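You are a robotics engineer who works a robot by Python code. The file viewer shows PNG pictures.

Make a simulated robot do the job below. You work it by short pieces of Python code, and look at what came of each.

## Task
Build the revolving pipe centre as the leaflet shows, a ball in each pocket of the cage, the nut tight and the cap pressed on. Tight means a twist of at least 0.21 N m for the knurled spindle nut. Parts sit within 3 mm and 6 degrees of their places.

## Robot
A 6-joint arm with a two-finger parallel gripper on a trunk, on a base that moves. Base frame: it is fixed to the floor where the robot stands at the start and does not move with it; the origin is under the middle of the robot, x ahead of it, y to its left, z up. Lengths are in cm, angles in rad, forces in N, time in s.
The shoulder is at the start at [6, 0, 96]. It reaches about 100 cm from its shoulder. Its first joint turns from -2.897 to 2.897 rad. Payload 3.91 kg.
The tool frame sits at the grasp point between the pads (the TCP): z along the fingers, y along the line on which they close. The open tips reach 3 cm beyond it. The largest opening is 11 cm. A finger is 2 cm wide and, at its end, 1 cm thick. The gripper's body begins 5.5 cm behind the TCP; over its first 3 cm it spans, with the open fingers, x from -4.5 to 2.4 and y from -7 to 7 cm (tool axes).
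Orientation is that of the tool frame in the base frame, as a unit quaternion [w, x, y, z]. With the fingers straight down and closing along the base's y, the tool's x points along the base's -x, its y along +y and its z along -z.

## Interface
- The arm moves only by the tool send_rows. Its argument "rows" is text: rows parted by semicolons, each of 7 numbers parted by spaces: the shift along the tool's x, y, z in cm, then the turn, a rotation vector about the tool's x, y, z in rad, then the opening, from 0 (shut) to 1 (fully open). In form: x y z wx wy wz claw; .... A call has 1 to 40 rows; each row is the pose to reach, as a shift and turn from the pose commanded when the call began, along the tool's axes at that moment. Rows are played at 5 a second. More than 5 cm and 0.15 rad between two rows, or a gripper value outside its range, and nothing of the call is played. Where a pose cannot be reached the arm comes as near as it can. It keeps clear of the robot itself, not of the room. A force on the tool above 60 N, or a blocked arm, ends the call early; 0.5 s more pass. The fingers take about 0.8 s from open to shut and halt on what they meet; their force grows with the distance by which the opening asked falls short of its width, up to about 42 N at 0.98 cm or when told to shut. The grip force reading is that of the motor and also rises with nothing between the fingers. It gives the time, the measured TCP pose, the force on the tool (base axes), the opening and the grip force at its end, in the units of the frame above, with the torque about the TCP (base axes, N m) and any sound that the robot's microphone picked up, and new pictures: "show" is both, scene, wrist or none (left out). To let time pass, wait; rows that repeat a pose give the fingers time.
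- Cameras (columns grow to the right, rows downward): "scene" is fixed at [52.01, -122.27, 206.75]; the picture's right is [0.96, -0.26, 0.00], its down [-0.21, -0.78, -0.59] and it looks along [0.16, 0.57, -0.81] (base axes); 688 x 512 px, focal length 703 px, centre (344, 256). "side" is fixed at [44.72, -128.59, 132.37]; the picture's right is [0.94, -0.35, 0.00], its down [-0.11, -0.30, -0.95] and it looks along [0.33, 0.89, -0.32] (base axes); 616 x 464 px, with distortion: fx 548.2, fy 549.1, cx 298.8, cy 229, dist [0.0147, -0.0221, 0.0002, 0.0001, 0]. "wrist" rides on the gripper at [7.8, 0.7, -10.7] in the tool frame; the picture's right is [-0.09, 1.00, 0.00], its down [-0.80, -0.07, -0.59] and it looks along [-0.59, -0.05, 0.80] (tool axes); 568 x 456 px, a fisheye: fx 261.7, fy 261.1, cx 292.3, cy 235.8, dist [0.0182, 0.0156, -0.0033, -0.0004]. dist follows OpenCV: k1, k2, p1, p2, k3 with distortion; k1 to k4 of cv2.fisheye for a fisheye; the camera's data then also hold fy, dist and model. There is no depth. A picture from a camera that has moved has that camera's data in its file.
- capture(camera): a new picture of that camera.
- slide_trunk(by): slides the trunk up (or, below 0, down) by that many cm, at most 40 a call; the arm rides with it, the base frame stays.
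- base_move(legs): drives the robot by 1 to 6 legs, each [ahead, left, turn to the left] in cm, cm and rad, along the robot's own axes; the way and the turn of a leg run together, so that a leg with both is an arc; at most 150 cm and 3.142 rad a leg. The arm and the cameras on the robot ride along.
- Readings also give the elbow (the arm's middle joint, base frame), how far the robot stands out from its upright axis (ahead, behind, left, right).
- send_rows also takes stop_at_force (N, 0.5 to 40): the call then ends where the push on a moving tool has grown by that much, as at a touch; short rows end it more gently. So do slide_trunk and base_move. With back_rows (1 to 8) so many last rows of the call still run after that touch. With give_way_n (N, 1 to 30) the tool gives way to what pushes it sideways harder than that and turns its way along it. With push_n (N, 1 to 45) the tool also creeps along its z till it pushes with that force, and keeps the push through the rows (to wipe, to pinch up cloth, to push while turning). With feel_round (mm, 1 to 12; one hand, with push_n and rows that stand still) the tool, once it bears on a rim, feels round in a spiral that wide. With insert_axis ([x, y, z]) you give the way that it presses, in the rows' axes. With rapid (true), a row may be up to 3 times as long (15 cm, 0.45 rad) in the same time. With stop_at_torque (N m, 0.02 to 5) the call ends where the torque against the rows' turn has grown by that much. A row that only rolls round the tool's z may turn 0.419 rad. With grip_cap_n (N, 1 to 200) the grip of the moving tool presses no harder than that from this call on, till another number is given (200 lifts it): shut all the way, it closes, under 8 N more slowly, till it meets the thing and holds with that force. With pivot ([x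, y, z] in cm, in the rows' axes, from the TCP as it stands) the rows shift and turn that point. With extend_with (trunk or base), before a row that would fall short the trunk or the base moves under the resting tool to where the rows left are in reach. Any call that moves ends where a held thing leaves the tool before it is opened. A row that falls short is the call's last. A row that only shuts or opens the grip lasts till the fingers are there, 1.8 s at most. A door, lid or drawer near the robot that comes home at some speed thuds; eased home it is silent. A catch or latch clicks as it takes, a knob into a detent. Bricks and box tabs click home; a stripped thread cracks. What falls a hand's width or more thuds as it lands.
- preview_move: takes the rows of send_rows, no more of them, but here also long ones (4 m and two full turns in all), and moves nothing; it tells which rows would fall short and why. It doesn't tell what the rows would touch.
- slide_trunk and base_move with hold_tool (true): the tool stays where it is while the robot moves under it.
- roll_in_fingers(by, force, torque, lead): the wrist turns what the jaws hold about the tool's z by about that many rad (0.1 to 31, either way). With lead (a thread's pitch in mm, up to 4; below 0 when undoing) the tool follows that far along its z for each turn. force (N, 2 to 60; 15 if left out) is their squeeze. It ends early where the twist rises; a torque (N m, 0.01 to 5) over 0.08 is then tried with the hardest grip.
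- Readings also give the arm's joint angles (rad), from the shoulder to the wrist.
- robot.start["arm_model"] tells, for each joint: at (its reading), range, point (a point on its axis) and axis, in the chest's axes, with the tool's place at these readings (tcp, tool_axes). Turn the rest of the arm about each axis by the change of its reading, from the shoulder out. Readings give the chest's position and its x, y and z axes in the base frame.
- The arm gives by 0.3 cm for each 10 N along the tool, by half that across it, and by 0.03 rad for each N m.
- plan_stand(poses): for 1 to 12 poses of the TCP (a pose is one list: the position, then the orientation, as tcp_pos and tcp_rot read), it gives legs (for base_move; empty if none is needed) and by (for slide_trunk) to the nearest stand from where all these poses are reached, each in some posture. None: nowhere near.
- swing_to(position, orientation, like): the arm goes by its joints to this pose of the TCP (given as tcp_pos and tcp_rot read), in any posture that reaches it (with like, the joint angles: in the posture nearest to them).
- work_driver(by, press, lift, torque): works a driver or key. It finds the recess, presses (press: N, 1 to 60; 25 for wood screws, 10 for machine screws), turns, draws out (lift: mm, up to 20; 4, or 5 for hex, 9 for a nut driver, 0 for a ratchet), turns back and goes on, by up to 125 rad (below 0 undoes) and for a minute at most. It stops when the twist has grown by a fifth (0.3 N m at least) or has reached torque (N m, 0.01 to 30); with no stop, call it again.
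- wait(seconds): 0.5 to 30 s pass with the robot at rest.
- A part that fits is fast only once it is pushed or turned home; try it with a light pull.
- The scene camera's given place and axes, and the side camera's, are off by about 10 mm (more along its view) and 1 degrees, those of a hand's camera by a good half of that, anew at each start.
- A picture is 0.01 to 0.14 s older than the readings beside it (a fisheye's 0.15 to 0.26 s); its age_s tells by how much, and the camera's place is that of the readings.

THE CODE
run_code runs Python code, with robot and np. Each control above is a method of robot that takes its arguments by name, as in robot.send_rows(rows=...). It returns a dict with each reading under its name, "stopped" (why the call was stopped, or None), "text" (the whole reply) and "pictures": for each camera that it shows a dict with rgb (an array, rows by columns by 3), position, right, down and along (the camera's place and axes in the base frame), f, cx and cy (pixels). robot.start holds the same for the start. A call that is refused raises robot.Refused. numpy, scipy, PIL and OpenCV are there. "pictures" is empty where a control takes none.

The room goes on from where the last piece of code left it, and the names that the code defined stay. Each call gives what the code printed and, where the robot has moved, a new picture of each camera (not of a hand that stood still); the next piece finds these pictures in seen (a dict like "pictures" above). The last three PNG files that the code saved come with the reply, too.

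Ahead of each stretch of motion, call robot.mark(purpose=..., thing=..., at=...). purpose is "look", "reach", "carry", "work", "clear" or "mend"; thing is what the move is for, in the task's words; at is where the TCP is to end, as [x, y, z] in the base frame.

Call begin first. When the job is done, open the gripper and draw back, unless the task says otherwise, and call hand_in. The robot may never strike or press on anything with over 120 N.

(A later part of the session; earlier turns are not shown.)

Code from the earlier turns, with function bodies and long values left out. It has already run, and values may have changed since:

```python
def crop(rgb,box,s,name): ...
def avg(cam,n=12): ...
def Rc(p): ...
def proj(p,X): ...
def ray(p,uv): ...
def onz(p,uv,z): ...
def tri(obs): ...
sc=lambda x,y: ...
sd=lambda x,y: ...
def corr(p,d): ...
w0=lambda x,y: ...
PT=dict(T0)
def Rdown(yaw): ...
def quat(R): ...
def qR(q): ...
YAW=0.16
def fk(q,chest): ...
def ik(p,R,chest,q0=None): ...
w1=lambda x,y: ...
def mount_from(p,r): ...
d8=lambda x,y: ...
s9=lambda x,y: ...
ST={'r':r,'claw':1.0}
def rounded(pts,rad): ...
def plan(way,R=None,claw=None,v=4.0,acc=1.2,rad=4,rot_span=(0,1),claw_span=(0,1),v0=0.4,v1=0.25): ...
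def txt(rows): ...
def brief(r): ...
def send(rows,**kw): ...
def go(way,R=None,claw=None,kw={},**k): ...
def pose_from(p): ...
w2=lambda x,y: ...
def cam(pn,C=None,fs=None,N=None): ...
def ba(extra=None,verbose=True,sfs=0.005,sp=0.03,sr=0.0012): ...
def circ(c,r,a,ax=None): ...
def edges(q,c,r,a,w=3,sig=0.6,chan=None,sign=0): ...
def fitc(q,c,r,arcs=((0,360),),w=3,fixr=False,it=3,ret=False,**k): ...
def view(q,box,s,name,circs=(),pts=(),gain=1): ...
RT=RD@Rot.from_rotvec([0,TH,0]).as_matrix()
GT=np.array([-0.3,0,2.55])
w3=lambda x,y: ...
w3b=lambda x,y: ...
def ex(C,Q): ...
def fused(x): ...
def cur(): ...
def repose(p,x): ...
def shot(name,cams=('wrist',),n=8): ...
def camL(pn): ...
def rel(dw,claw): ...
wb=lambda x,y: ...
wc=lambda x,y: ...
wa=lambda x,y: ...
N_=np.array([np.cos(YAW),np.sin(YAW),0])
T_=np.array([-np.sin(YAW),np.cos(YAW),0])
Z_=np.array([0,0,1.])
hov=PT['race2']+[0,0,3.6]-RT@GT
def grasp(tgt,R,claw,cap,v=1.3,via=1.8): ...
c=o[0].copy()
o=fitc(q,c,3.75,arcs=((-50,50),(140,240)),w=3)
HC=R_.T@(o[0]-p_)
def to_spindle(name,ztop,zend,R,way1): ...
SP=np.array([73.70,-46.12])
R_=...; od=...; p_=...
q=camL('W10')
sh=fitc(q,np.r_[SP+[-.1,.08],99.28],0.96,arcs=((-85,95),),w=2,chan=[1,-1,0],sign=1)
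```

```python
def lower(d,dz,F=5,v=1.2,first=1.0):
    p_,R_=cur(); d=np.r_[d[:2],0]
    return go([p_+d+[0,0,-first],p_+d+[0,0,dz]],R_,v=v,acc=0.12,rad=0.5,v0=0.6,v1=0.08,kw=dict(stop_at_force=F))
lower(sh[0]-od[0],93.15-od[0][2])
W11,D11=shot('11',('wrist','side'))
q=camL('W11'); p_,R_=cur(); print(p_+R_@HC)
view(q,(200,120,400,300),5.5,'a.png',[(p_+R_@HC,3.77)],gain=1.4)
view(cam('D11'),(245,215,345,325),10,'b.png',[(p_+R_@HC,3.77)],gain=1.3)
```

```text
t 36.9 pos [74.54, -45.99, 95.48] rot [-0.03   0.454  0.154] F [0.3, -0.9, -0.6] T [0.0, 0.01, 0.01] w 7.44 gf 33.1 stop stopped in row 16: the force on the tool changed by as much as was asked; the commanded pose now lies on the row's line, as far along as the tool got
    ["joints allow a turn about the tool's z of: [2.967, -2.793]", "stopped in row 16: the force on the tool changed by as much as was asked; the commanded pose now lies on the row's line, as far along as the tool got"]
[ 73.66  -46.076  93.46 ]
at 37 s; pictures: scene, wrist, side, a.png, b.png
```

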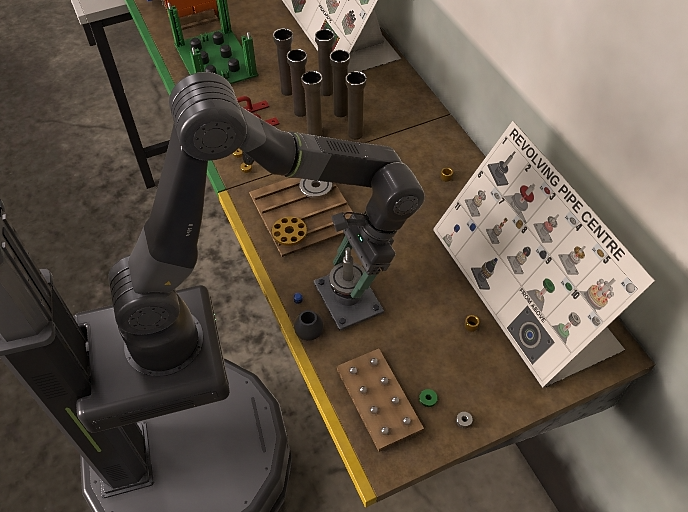

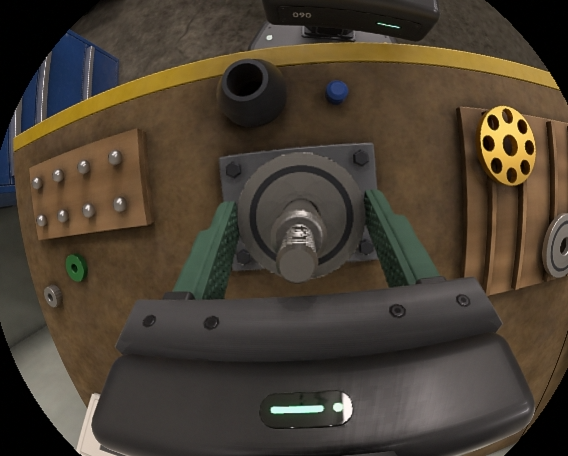

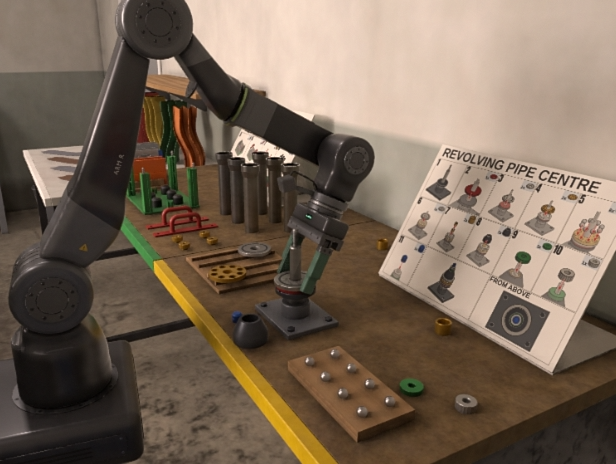

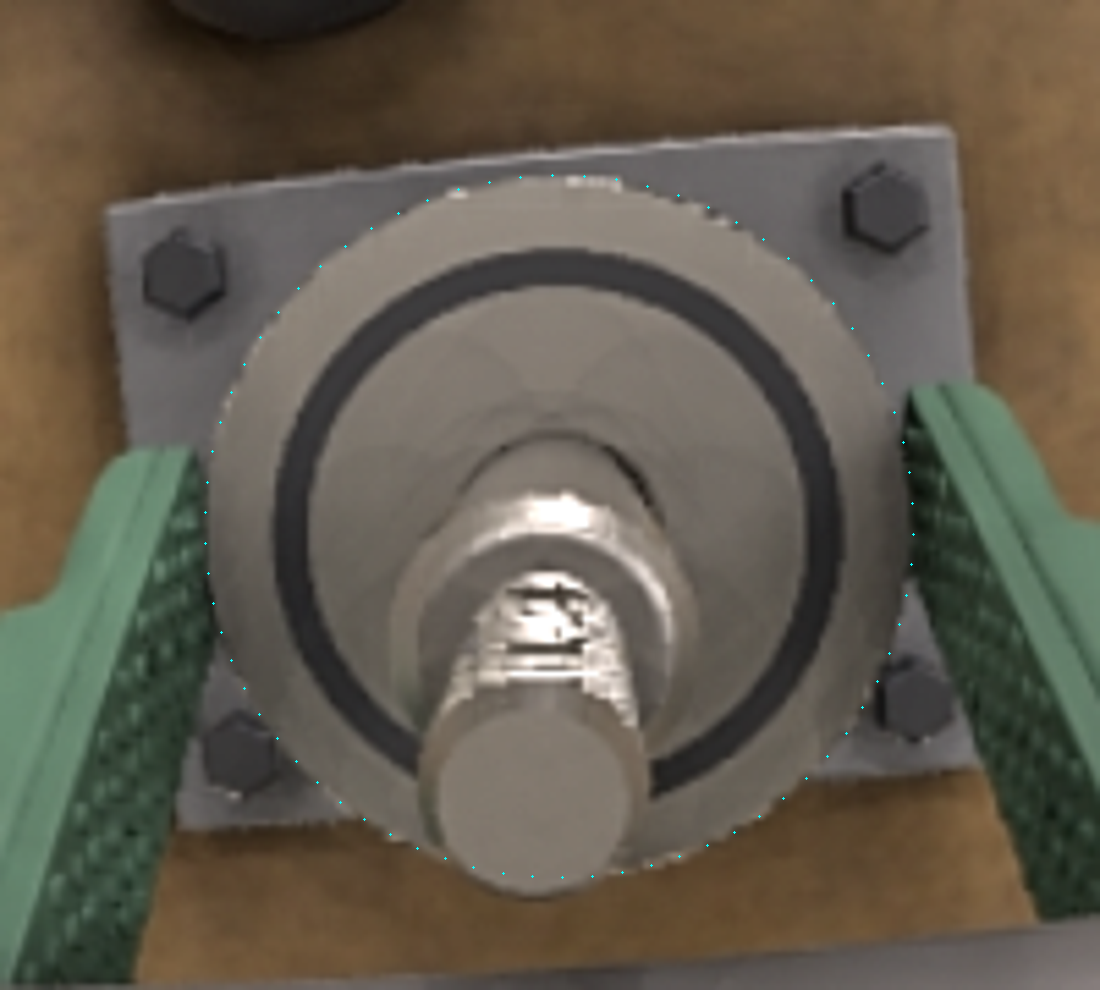

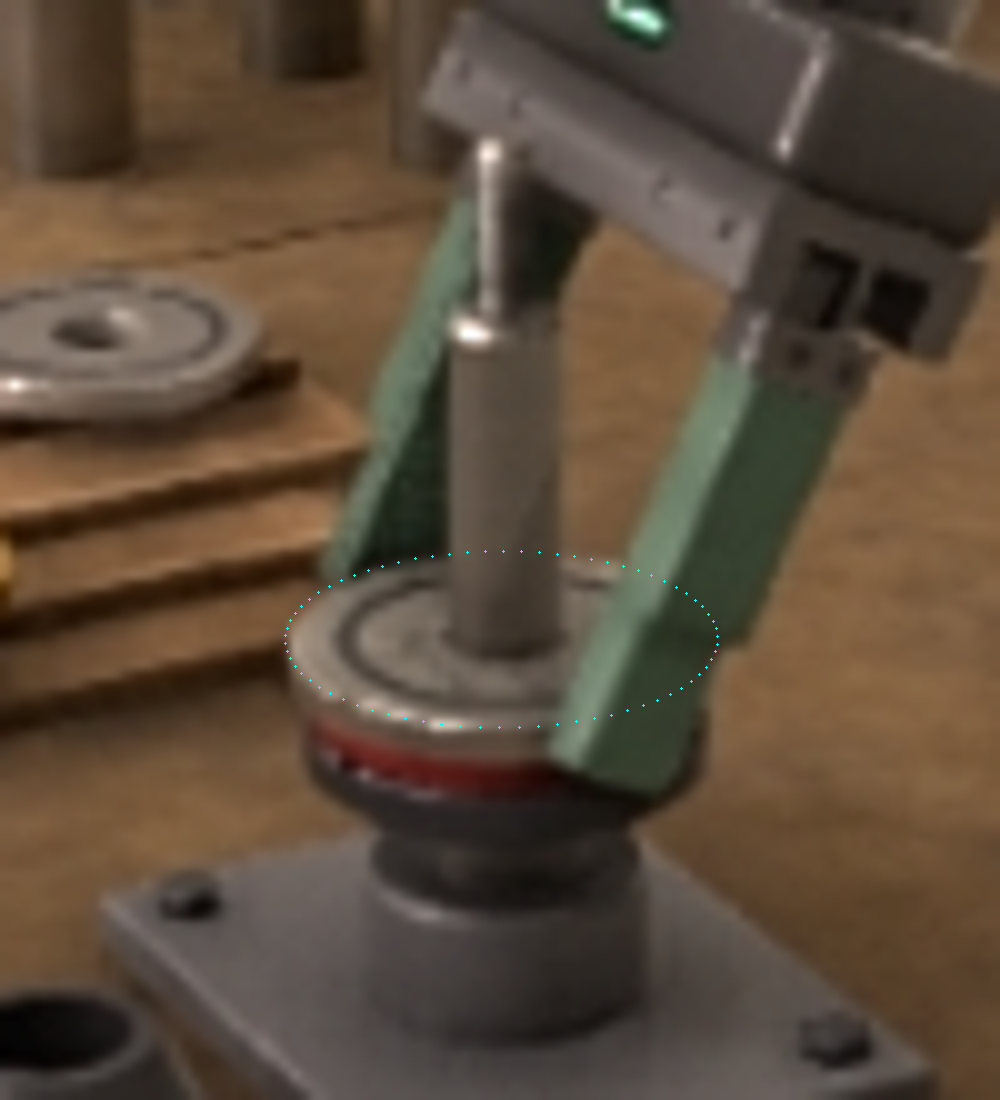

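```python
p_,R_=cur()
robot.mark(purpose='clear',thing='lower race',at=list(p_+4*N_+3*Z_))
send([[0,0,0,0,0,0,0.80]])
robot.mark(purpose='reach',thing='cage',at=list(PT['cage']-[0,0,.45]-RT@GT))
p_,R_=cur()
hov=PT['cage']+[0,0,3.6]-RT@GT
go([p_+4.6*N_+3.5*Z_,p_+4.2*N_+11*T_+3*Z_,hov+[0,0,1.5]-1.5*T_+1*N_,hov],RT,claw=0.80,rad=[2.5,4,2])
W12,D12=shot('12',('wrist','side'))
q=camL('W12')
o=fitc(q,PT['cage'],3.75,w=4); print(o); print(fitc(q,o[0],1.15,w=3))
view(q,(190,120,410,300),5,'a.png',[o[:2]])
view(cam('D12'),(245,215,345,325),10,'b.png',gain=1.3)
```

```text
t 37.7 pos [74.48, -45.89, 95.39] rot [-0.032  0.456  0.156] F [0.3, -0.6, -0.3] T [0.02, 0.0, -0.01] w 8.83 gf 0.1 stop None
    ['mean force: [1.03, -0.9, 0.6]', "joints allow a turn about the tool's z of: [2.967, -2.793]"]
t 40.8 pos [66.43, -27.21, 94.57] rot [-0.04   0.446  0.155] F [0.6, 1.0, 0.4] T [0.01, 0.02, -0.02] w 8.83 gf 0.1 stop None
    ["joints allow a turn about the tool's z of: [2.618, -3.316]"]
(array([ 65.848, -27.246,  88.464]), 3.746, 0.008)
(array([ 65.797, -27.237,  88.464]), 0.993, 0.015)
at 41 s; pictures: scene, wrist, side, a.png, b.png
```

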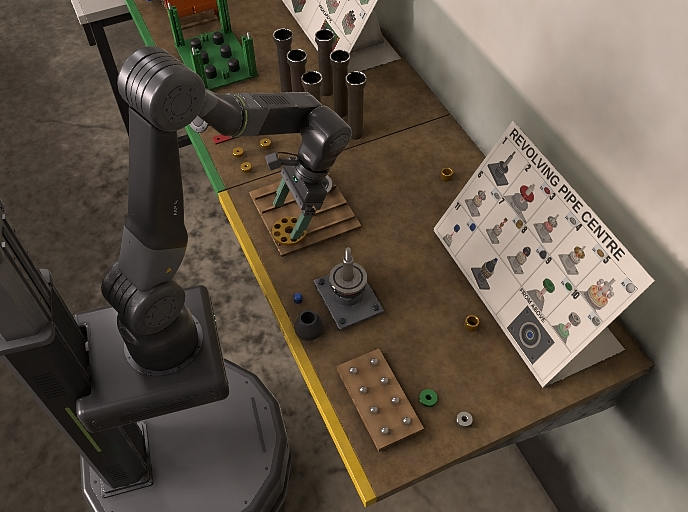

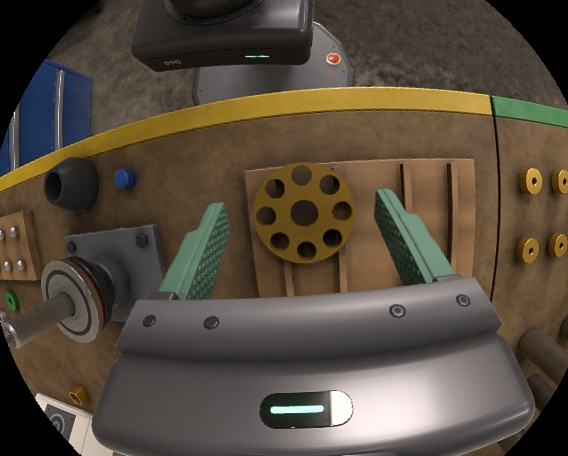

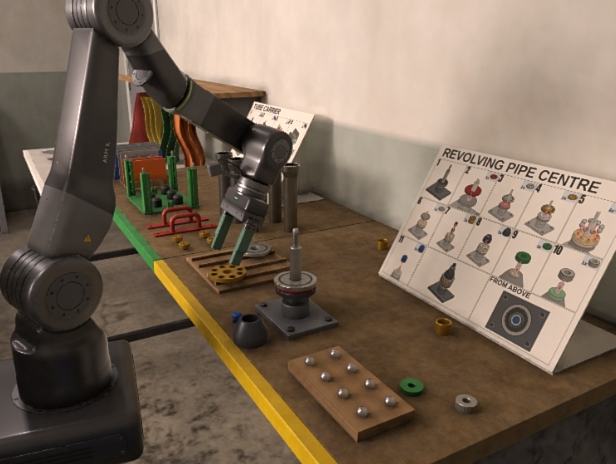

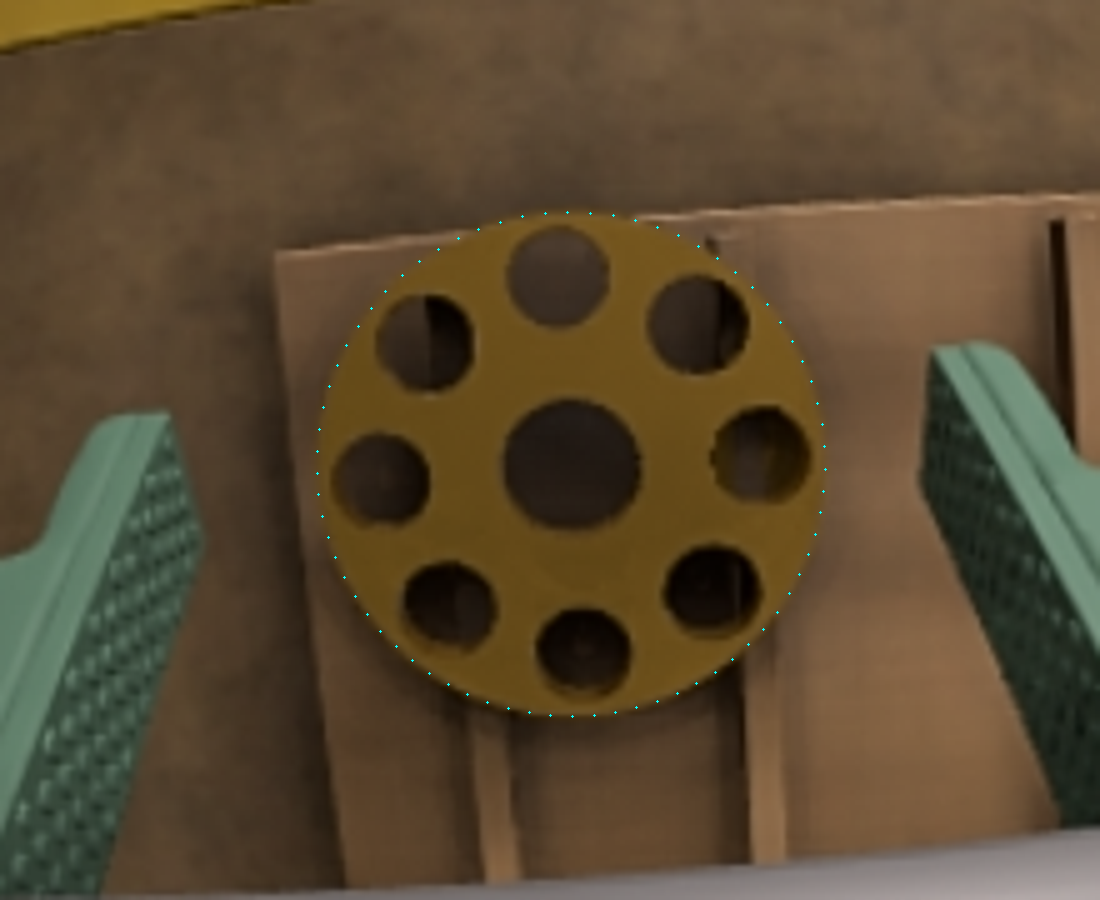

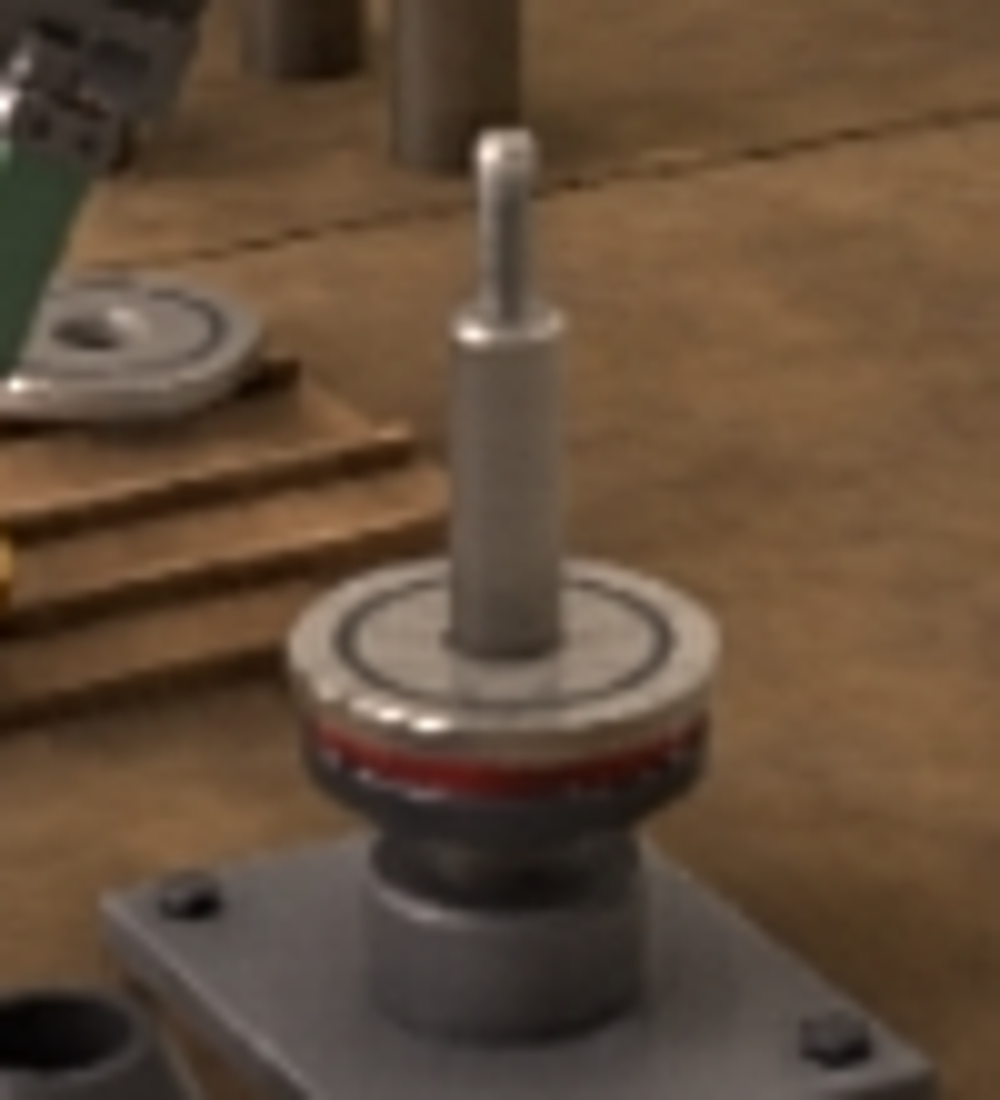

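```python
c=o[0].copy()
grasp(np.r_[c[:2],88.15]-RT@GT,RT,0.79,35)
W13=shot('13'); q=camL('W13'); p_,R_=cur()
o=fitc(q,c,3.75,arcs=((-50,50),(140,240)),w=3); print(o)
HC=R_.T@(o[0]-p_); print(HC)
view(q,(190,120,410,300),5,'a.png',[o[:2]])
SP=np.array([73.68,-46.08])
if 7.2<ST['r']['grip_width']<7.7:
    to_spindle('cage',104.7,94.4,RT,9)
    W14,D14=shot('14',('wrist','side')); q=camL('W14'); p_,R_=cur()
    od=fitc(q,p_+R_@HC,3.75,arcs=((-50,50),(140,240))); print('disc',od, fitc(q,od[0],1.02,chan=[1,0,-1],sign=1))
    view(q,(270,180,335,245),15,'b.png',[(np.r_[SP,99.28],1.0),(np.r_[SP,102.5],.5)],gain=1.6)
    view(cam('D14'),(245,185,345,285),10,'c.png',[(p_+R_@HC,3.75)])
```

```text
t 43.2 pos [66.67, -27.02, 90.44] rot [-0.038  0.452  0.164] F [0.1, 0.0, 0.1] T [-0.06, -0.02, -0.04] w 7.48 gf 33.0 stop None
    ['mean force: [-0.5, 0.09, -0.58]', "joints allow a turn about the tool's z of: [2.618, -3.142]"]
(array([ 65.742, -27.271,  88.464]), 3.745, 0.006)
[0.021 0.016 2.212]
t 46.4 pos [74.46, -45.88, 106.61] rot [-0.038  0.456  0.151] F [0.1, -1.2, -1.4] T [0.02, 0.01, -0.04] w 7.48 gf 32.5 stop None
    ["joints allow a turn about the tool's z of: [2.967, -2.793]"]
disc (array([ 73.495, -46.048, 104.715]), 3.739, 0.007) (array([ 73.473, -46.045, 104.715]), 1.02, 0.006)
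at 46 s; pictures: scene, wrist, side, a.png, b.png, c.png
```

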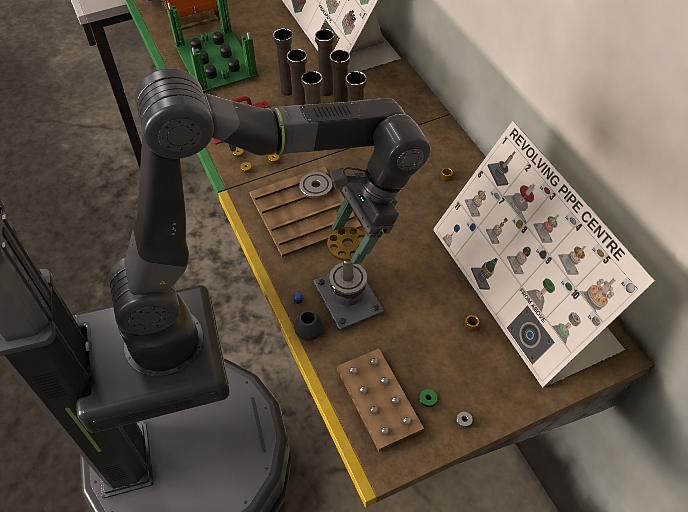

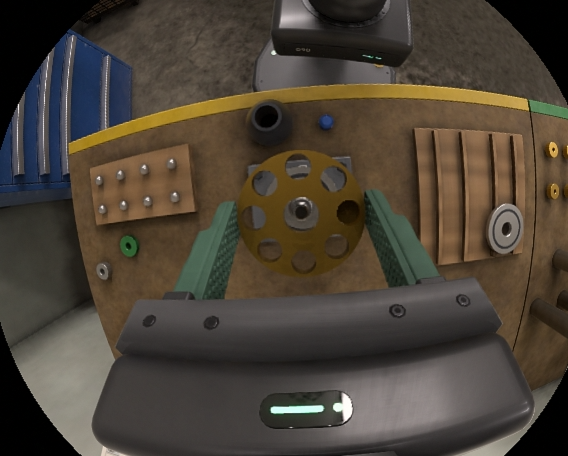

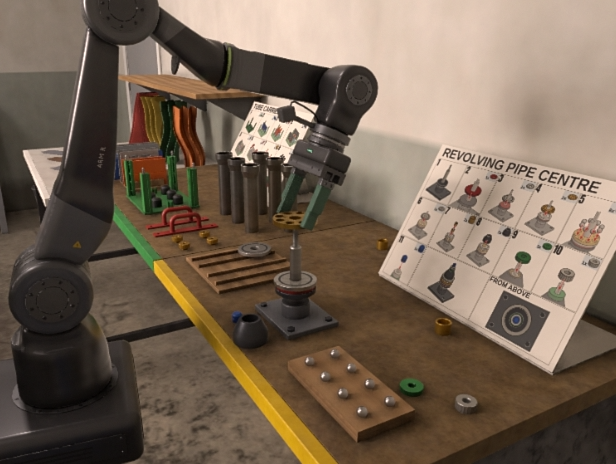

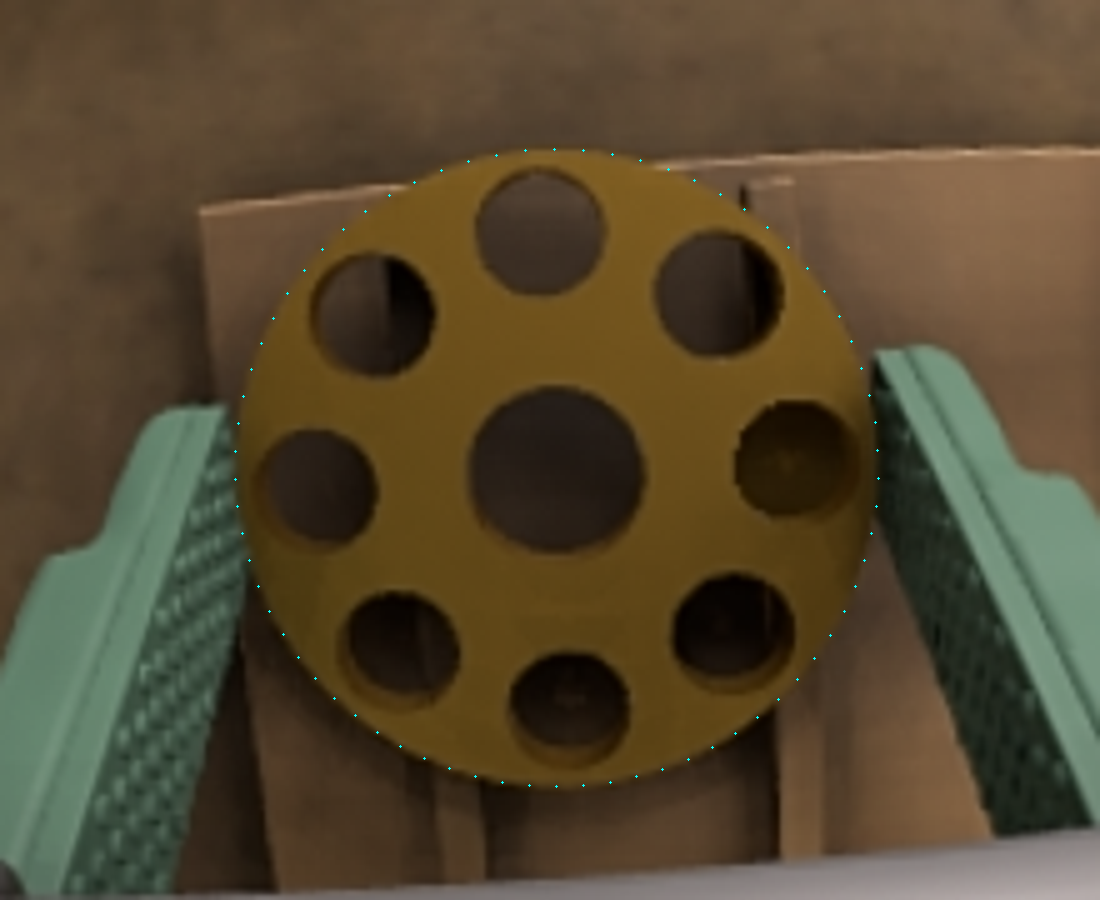

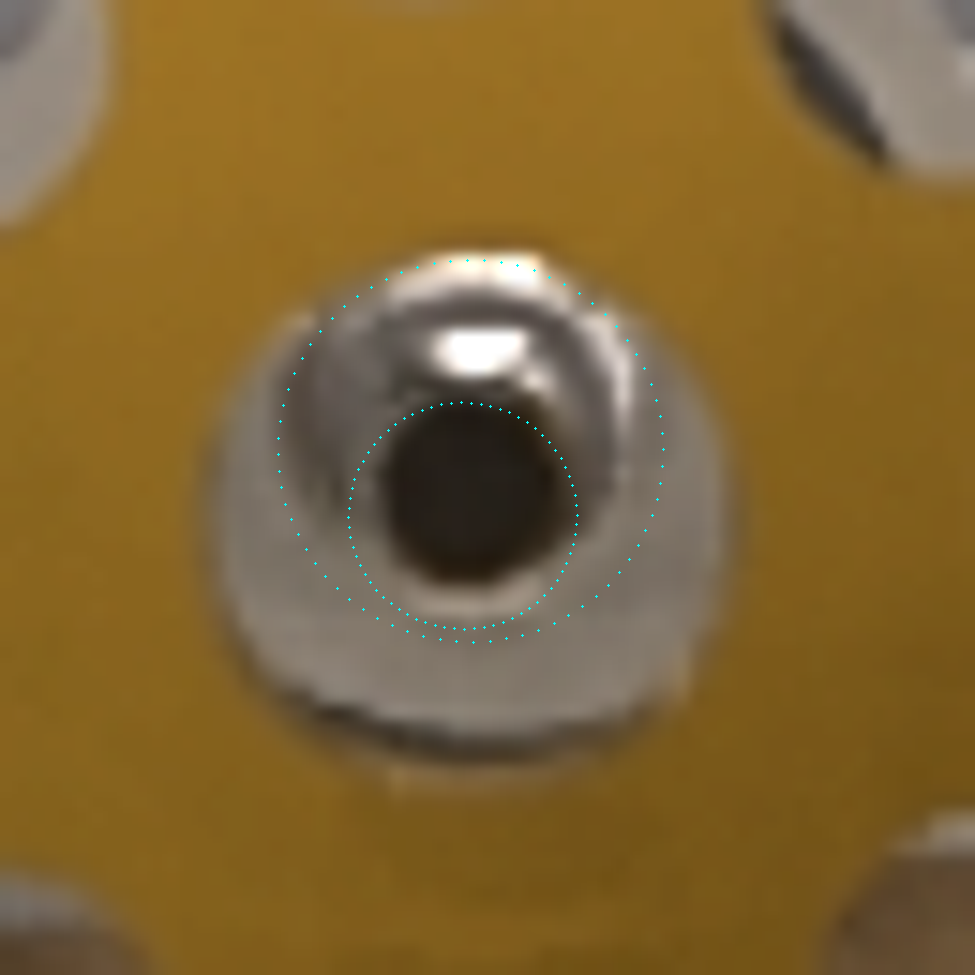

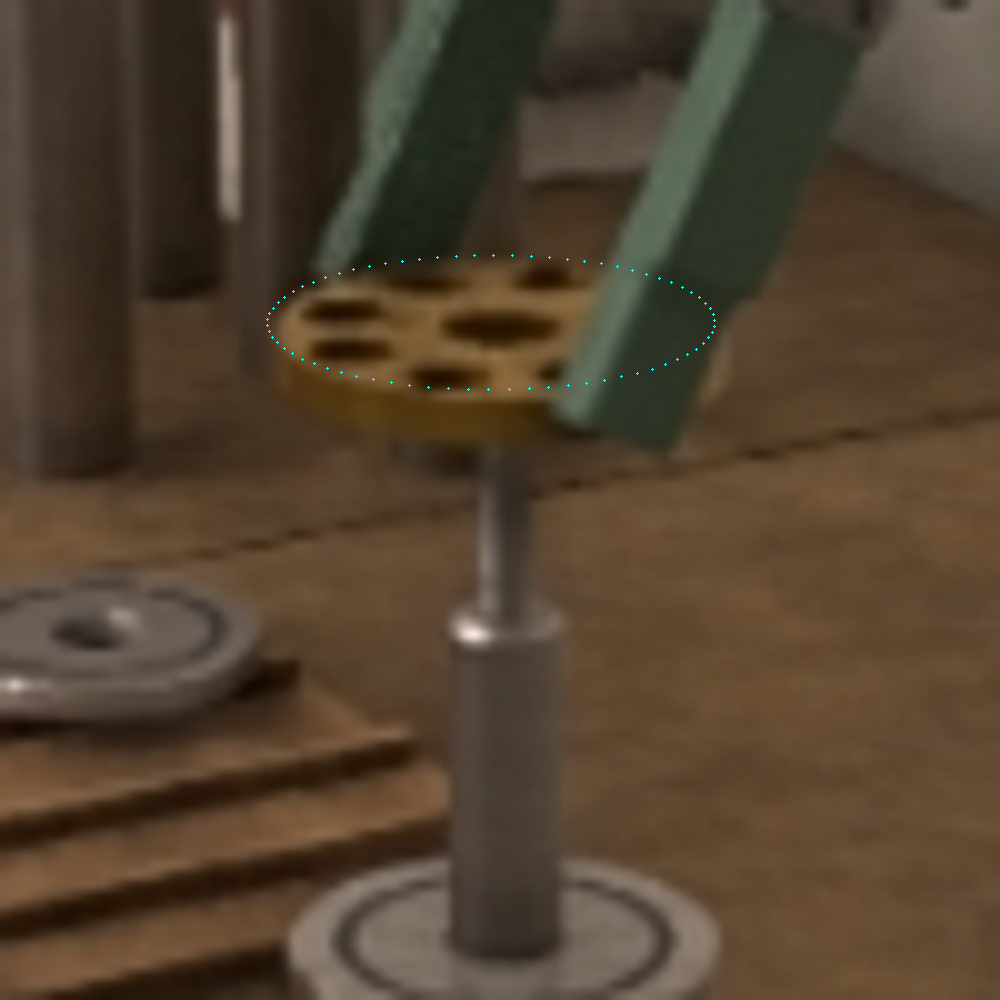

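```python
q=camL('W14')
view(q,(230,140,375,285),7,'a.png',gain=2.0)
view(cam('W12'),(250,155,365,270),8,'b.png',gain=2.0)
view(cam('W8'),(215,20,330,125),8,'c.png',gain=1.4)
tp=fitc(q,np.r_[73.55,-46.06,102.53],0.41,w=2,chan=[1,1,1],sign=1); print('tip',tp,'disc',od)
q10=cam('W10'); 
print('tip eye',onz(q,[270+470/15-.5,180+490/15-.5],102.53),'shoulder eye',onz(q,[270+468/15-.5,180+433/15-.5],99.28))
```

```text
tip (array([ 73.552, -46.024, 102.53 ]), 0.433, 0.02) disc (array([ 73.495, -46.048, 104.715]), 3.739, 0.007)
tip eye [[ 73.558 -46.058 102.53 ]] shoulder eye [[ 73.582 -46.101  99.28 ]]
at 46 s; pictures: a.png, b.png, c.png
```

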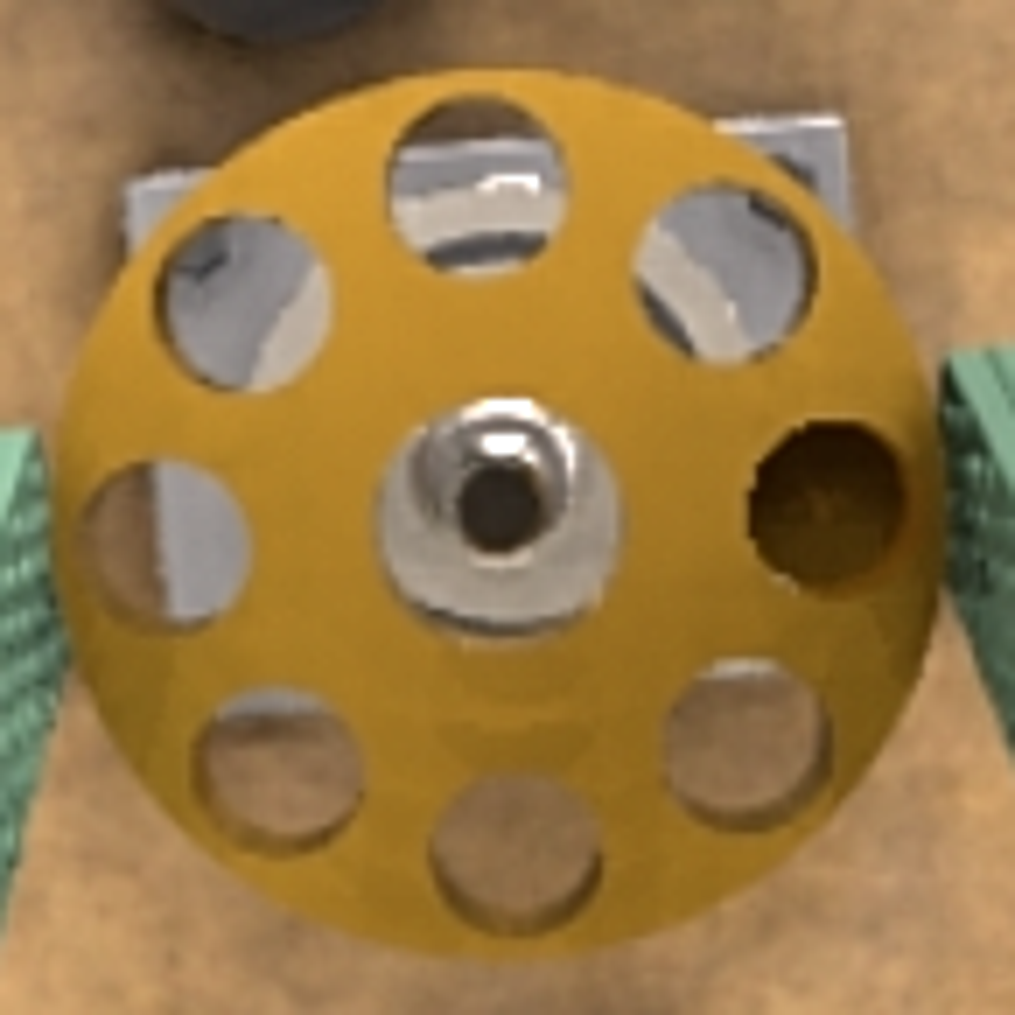

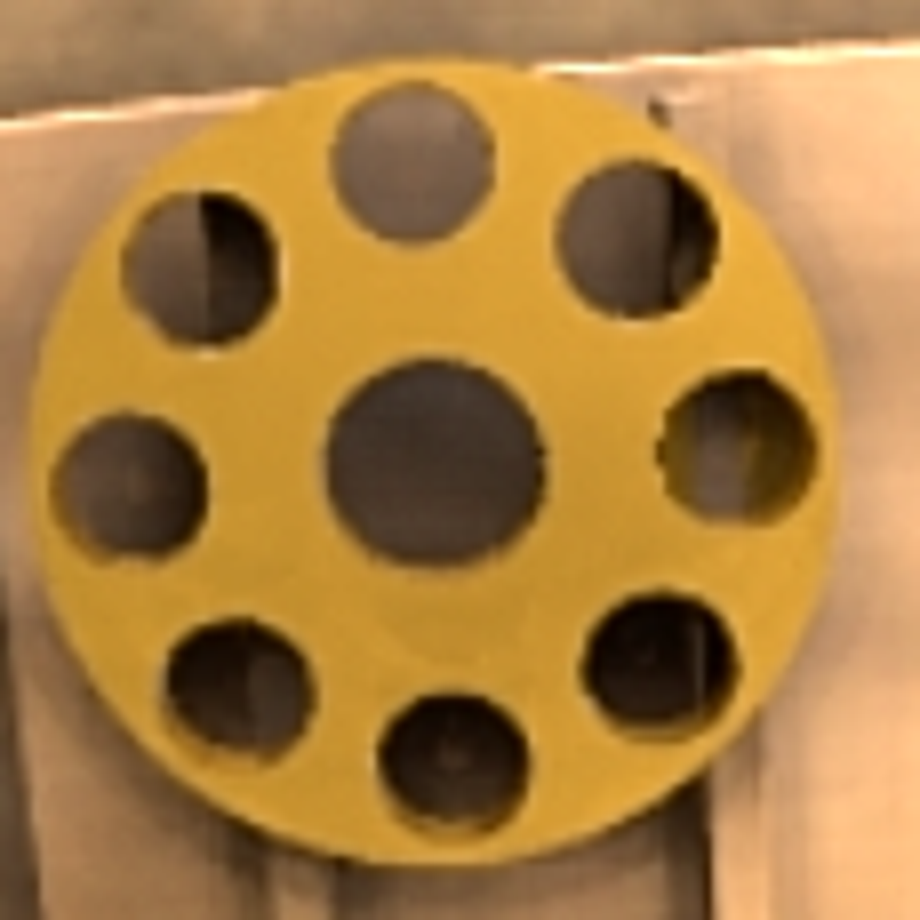

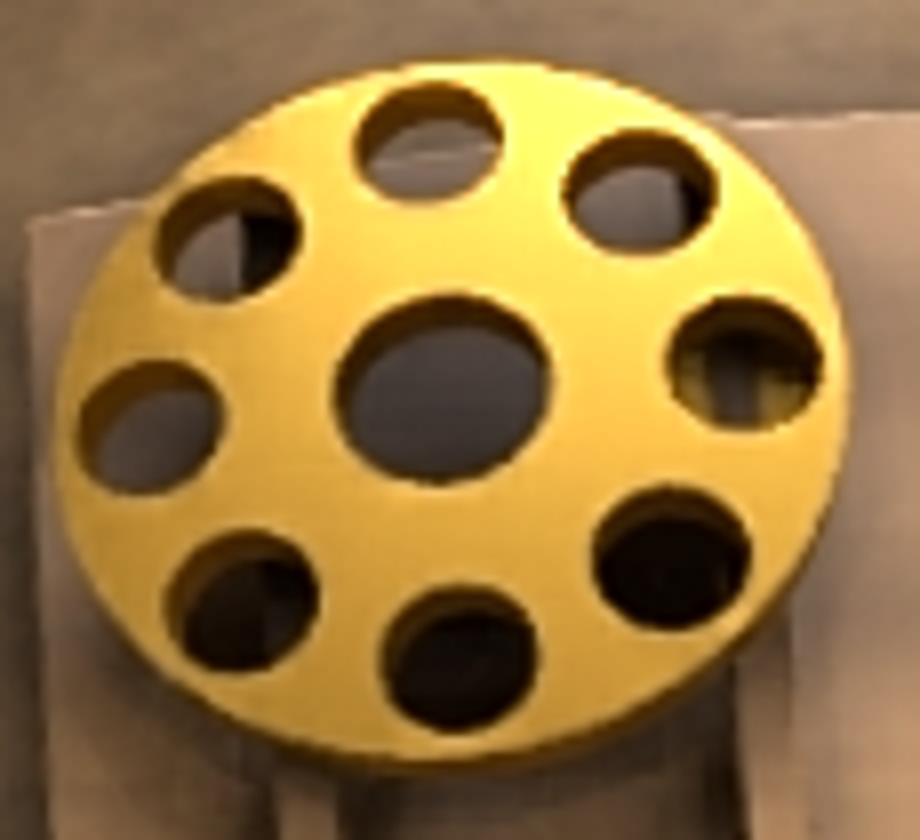

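```python
lower(np.array([0.07,0.0]),94.1-od[0][2])
W15,D15=shot('15',('wrist','side'))
q=camL('W15'); p_,R_=cur(); print(p_+R_@HC)
view(q,(200,120,400,300),5.5,'a.png',[(p_+R_@HC,3.75)],gain=1.4)
view(cam('D15'),(245,215,345,325),10,'b.png',[(p_+R_@HC,3.75)],gain=1.3)
```

```text
t 51.6 pos [74.67, -45.98, 96.49] rot [-0.038  0.456  0.151] F [-1.5, -0.1, -1.0] T [-0.02, 0.01, 0.01] w 7.48 gf 32.6 stop stopped in row 15: the force on the tool changed by as much as was asked; the commanded pose now lies on the row's line, as far along as the tool got
    ["joints allow a turn about the tool's z of: [2.967, -2.793]", "stopped in row 15: the force on the tool changed by as much as was asked; the commanded pose now lies on the row's line, as far along as the tool got"]
[ 73.63  -46.099  94.444]
at 52 s; pictures: scene, wrist, side, a.png, b.png
```

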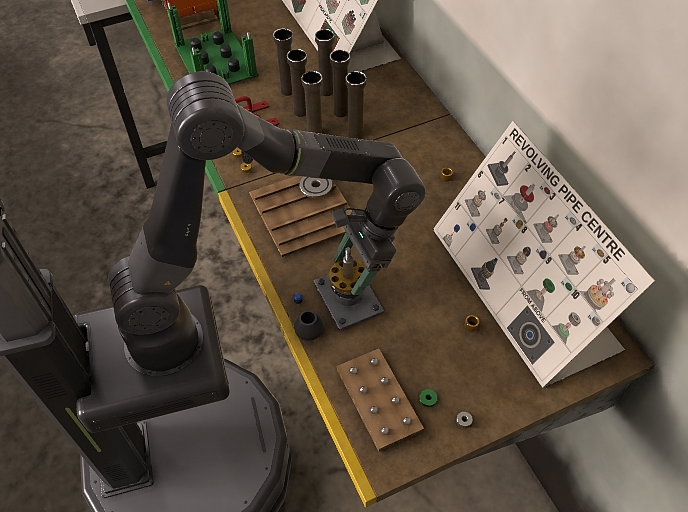

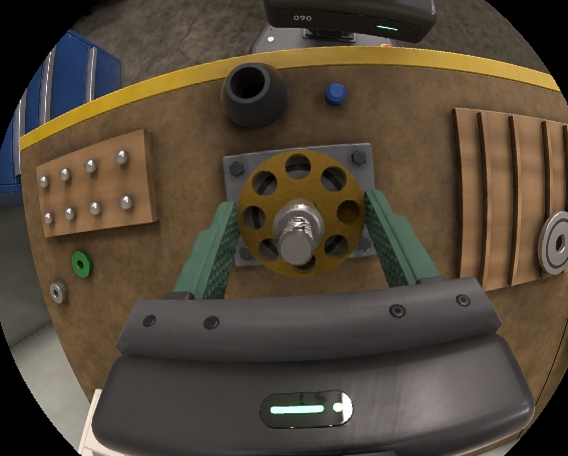

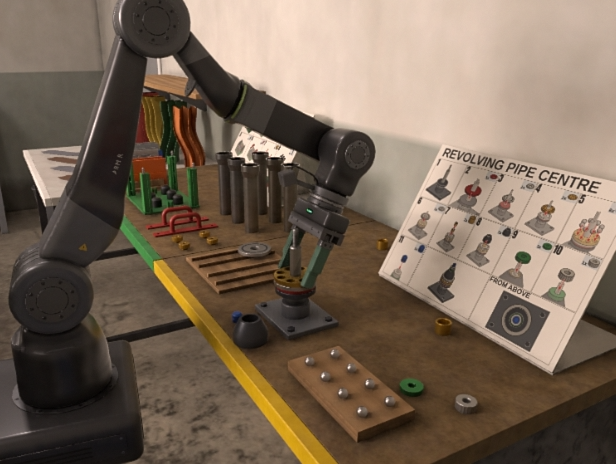

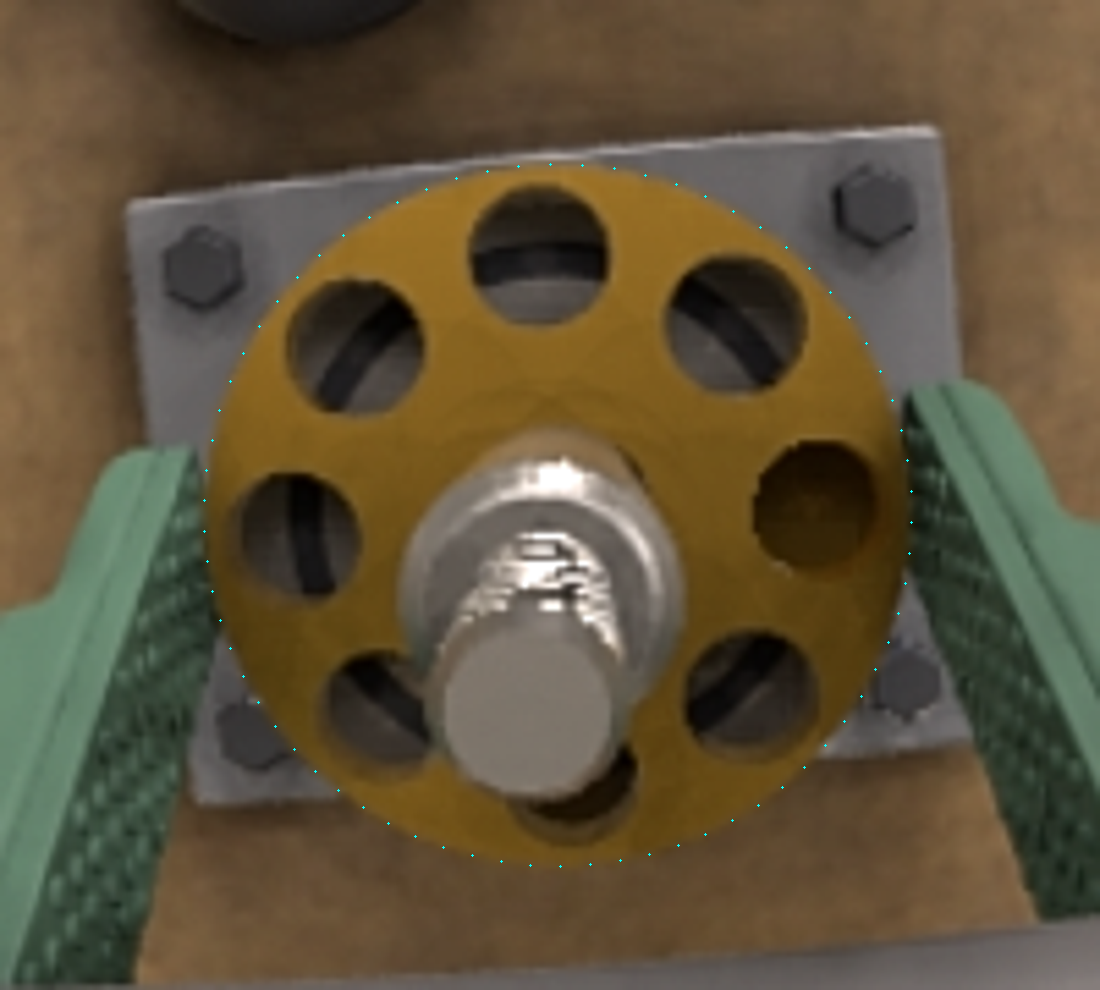

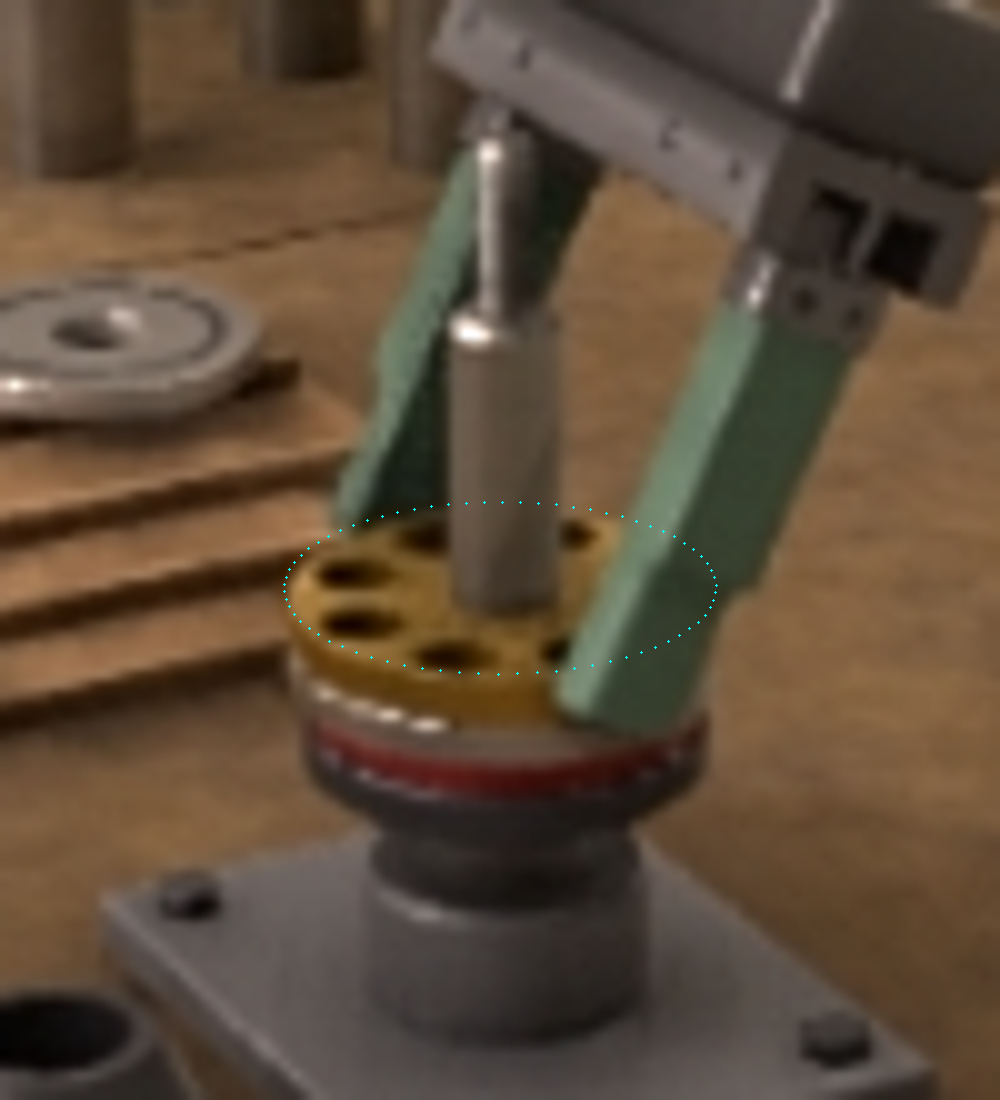

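```python
q=camL('W15'); p_,R_=cur(); cc=p_+R_@HC
oc=fitc(q,cc,3.75,arcs=((-60,55),(135,250))); print(oc)
pk=[]
for k in range(8):
    a=YAW+np.radians(45*k)
    o=fitc(q,oc[0]+2.82*np.array([np.cos(a),np.sin(a),0]),0.74,w=3,chan=[1,0,-1],sign=1); d=o[0]-oc[0]; pk.append(o)
    print(k,o,'r',np.hypot(*d[:2]).round(3),'ang',(np.degrees(np.arctan2(d[1],d[0])-a)+180)%360-180)
view(cam('W7'),(20,130,170,320),6,'a.png',pts=[PT[k] for k in PT if k!='red'])
view(cam('W7'),(205,45,395,300),4.5,'b.png',pts=[PT[k] for k in PT if k!='red'],gain=1.4)
view(cam('D0'),(280,335,425,450),8,'c.png',[(PT['b%d'%i],.7) for i in range(8)])
```

```text
(array([ 73.63 , -46.103,  94.444]), 3.741, 0.007)
0 (array([ 76.423, -45.733,  94.444]), 0.716, 0.007) r 2.817 ang -1.6324303524835102
1 (array([ 75.327, -43.89 ,  94.444]), 0.728, 0.006) r 2.789 ang -1.654557379397687
2 (array([ 73.225, -43.421,  94.444]), 0.662, 0.018) r 2.712 ang -0.5743815812351727
3 (array([ 71.414, -44.412,  94.444]), 0.73, 0.006) r 2.788 ang -1.4977331042332196
4 (array([ 70.865, -46.477,  94.444]), 0.732, 0.005) r 2.791 ang -1.4523456543846578
5 (array([ 71.929, -48.311,  94.444]), 0.724, 0.006) r 2.788 ang -1.783788751093823
6 (array([ 73.993, -48.866,  94.444]), 0.723, 0.006) r 2.787 ang -1.6899684221191364
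7 (array([ 75.847, -47.814,  94.444]), 0.708, 0.013) r 2.801 ang -1.8313346807184416
at 52 s; pictures: a.png, b.png, c.png
```

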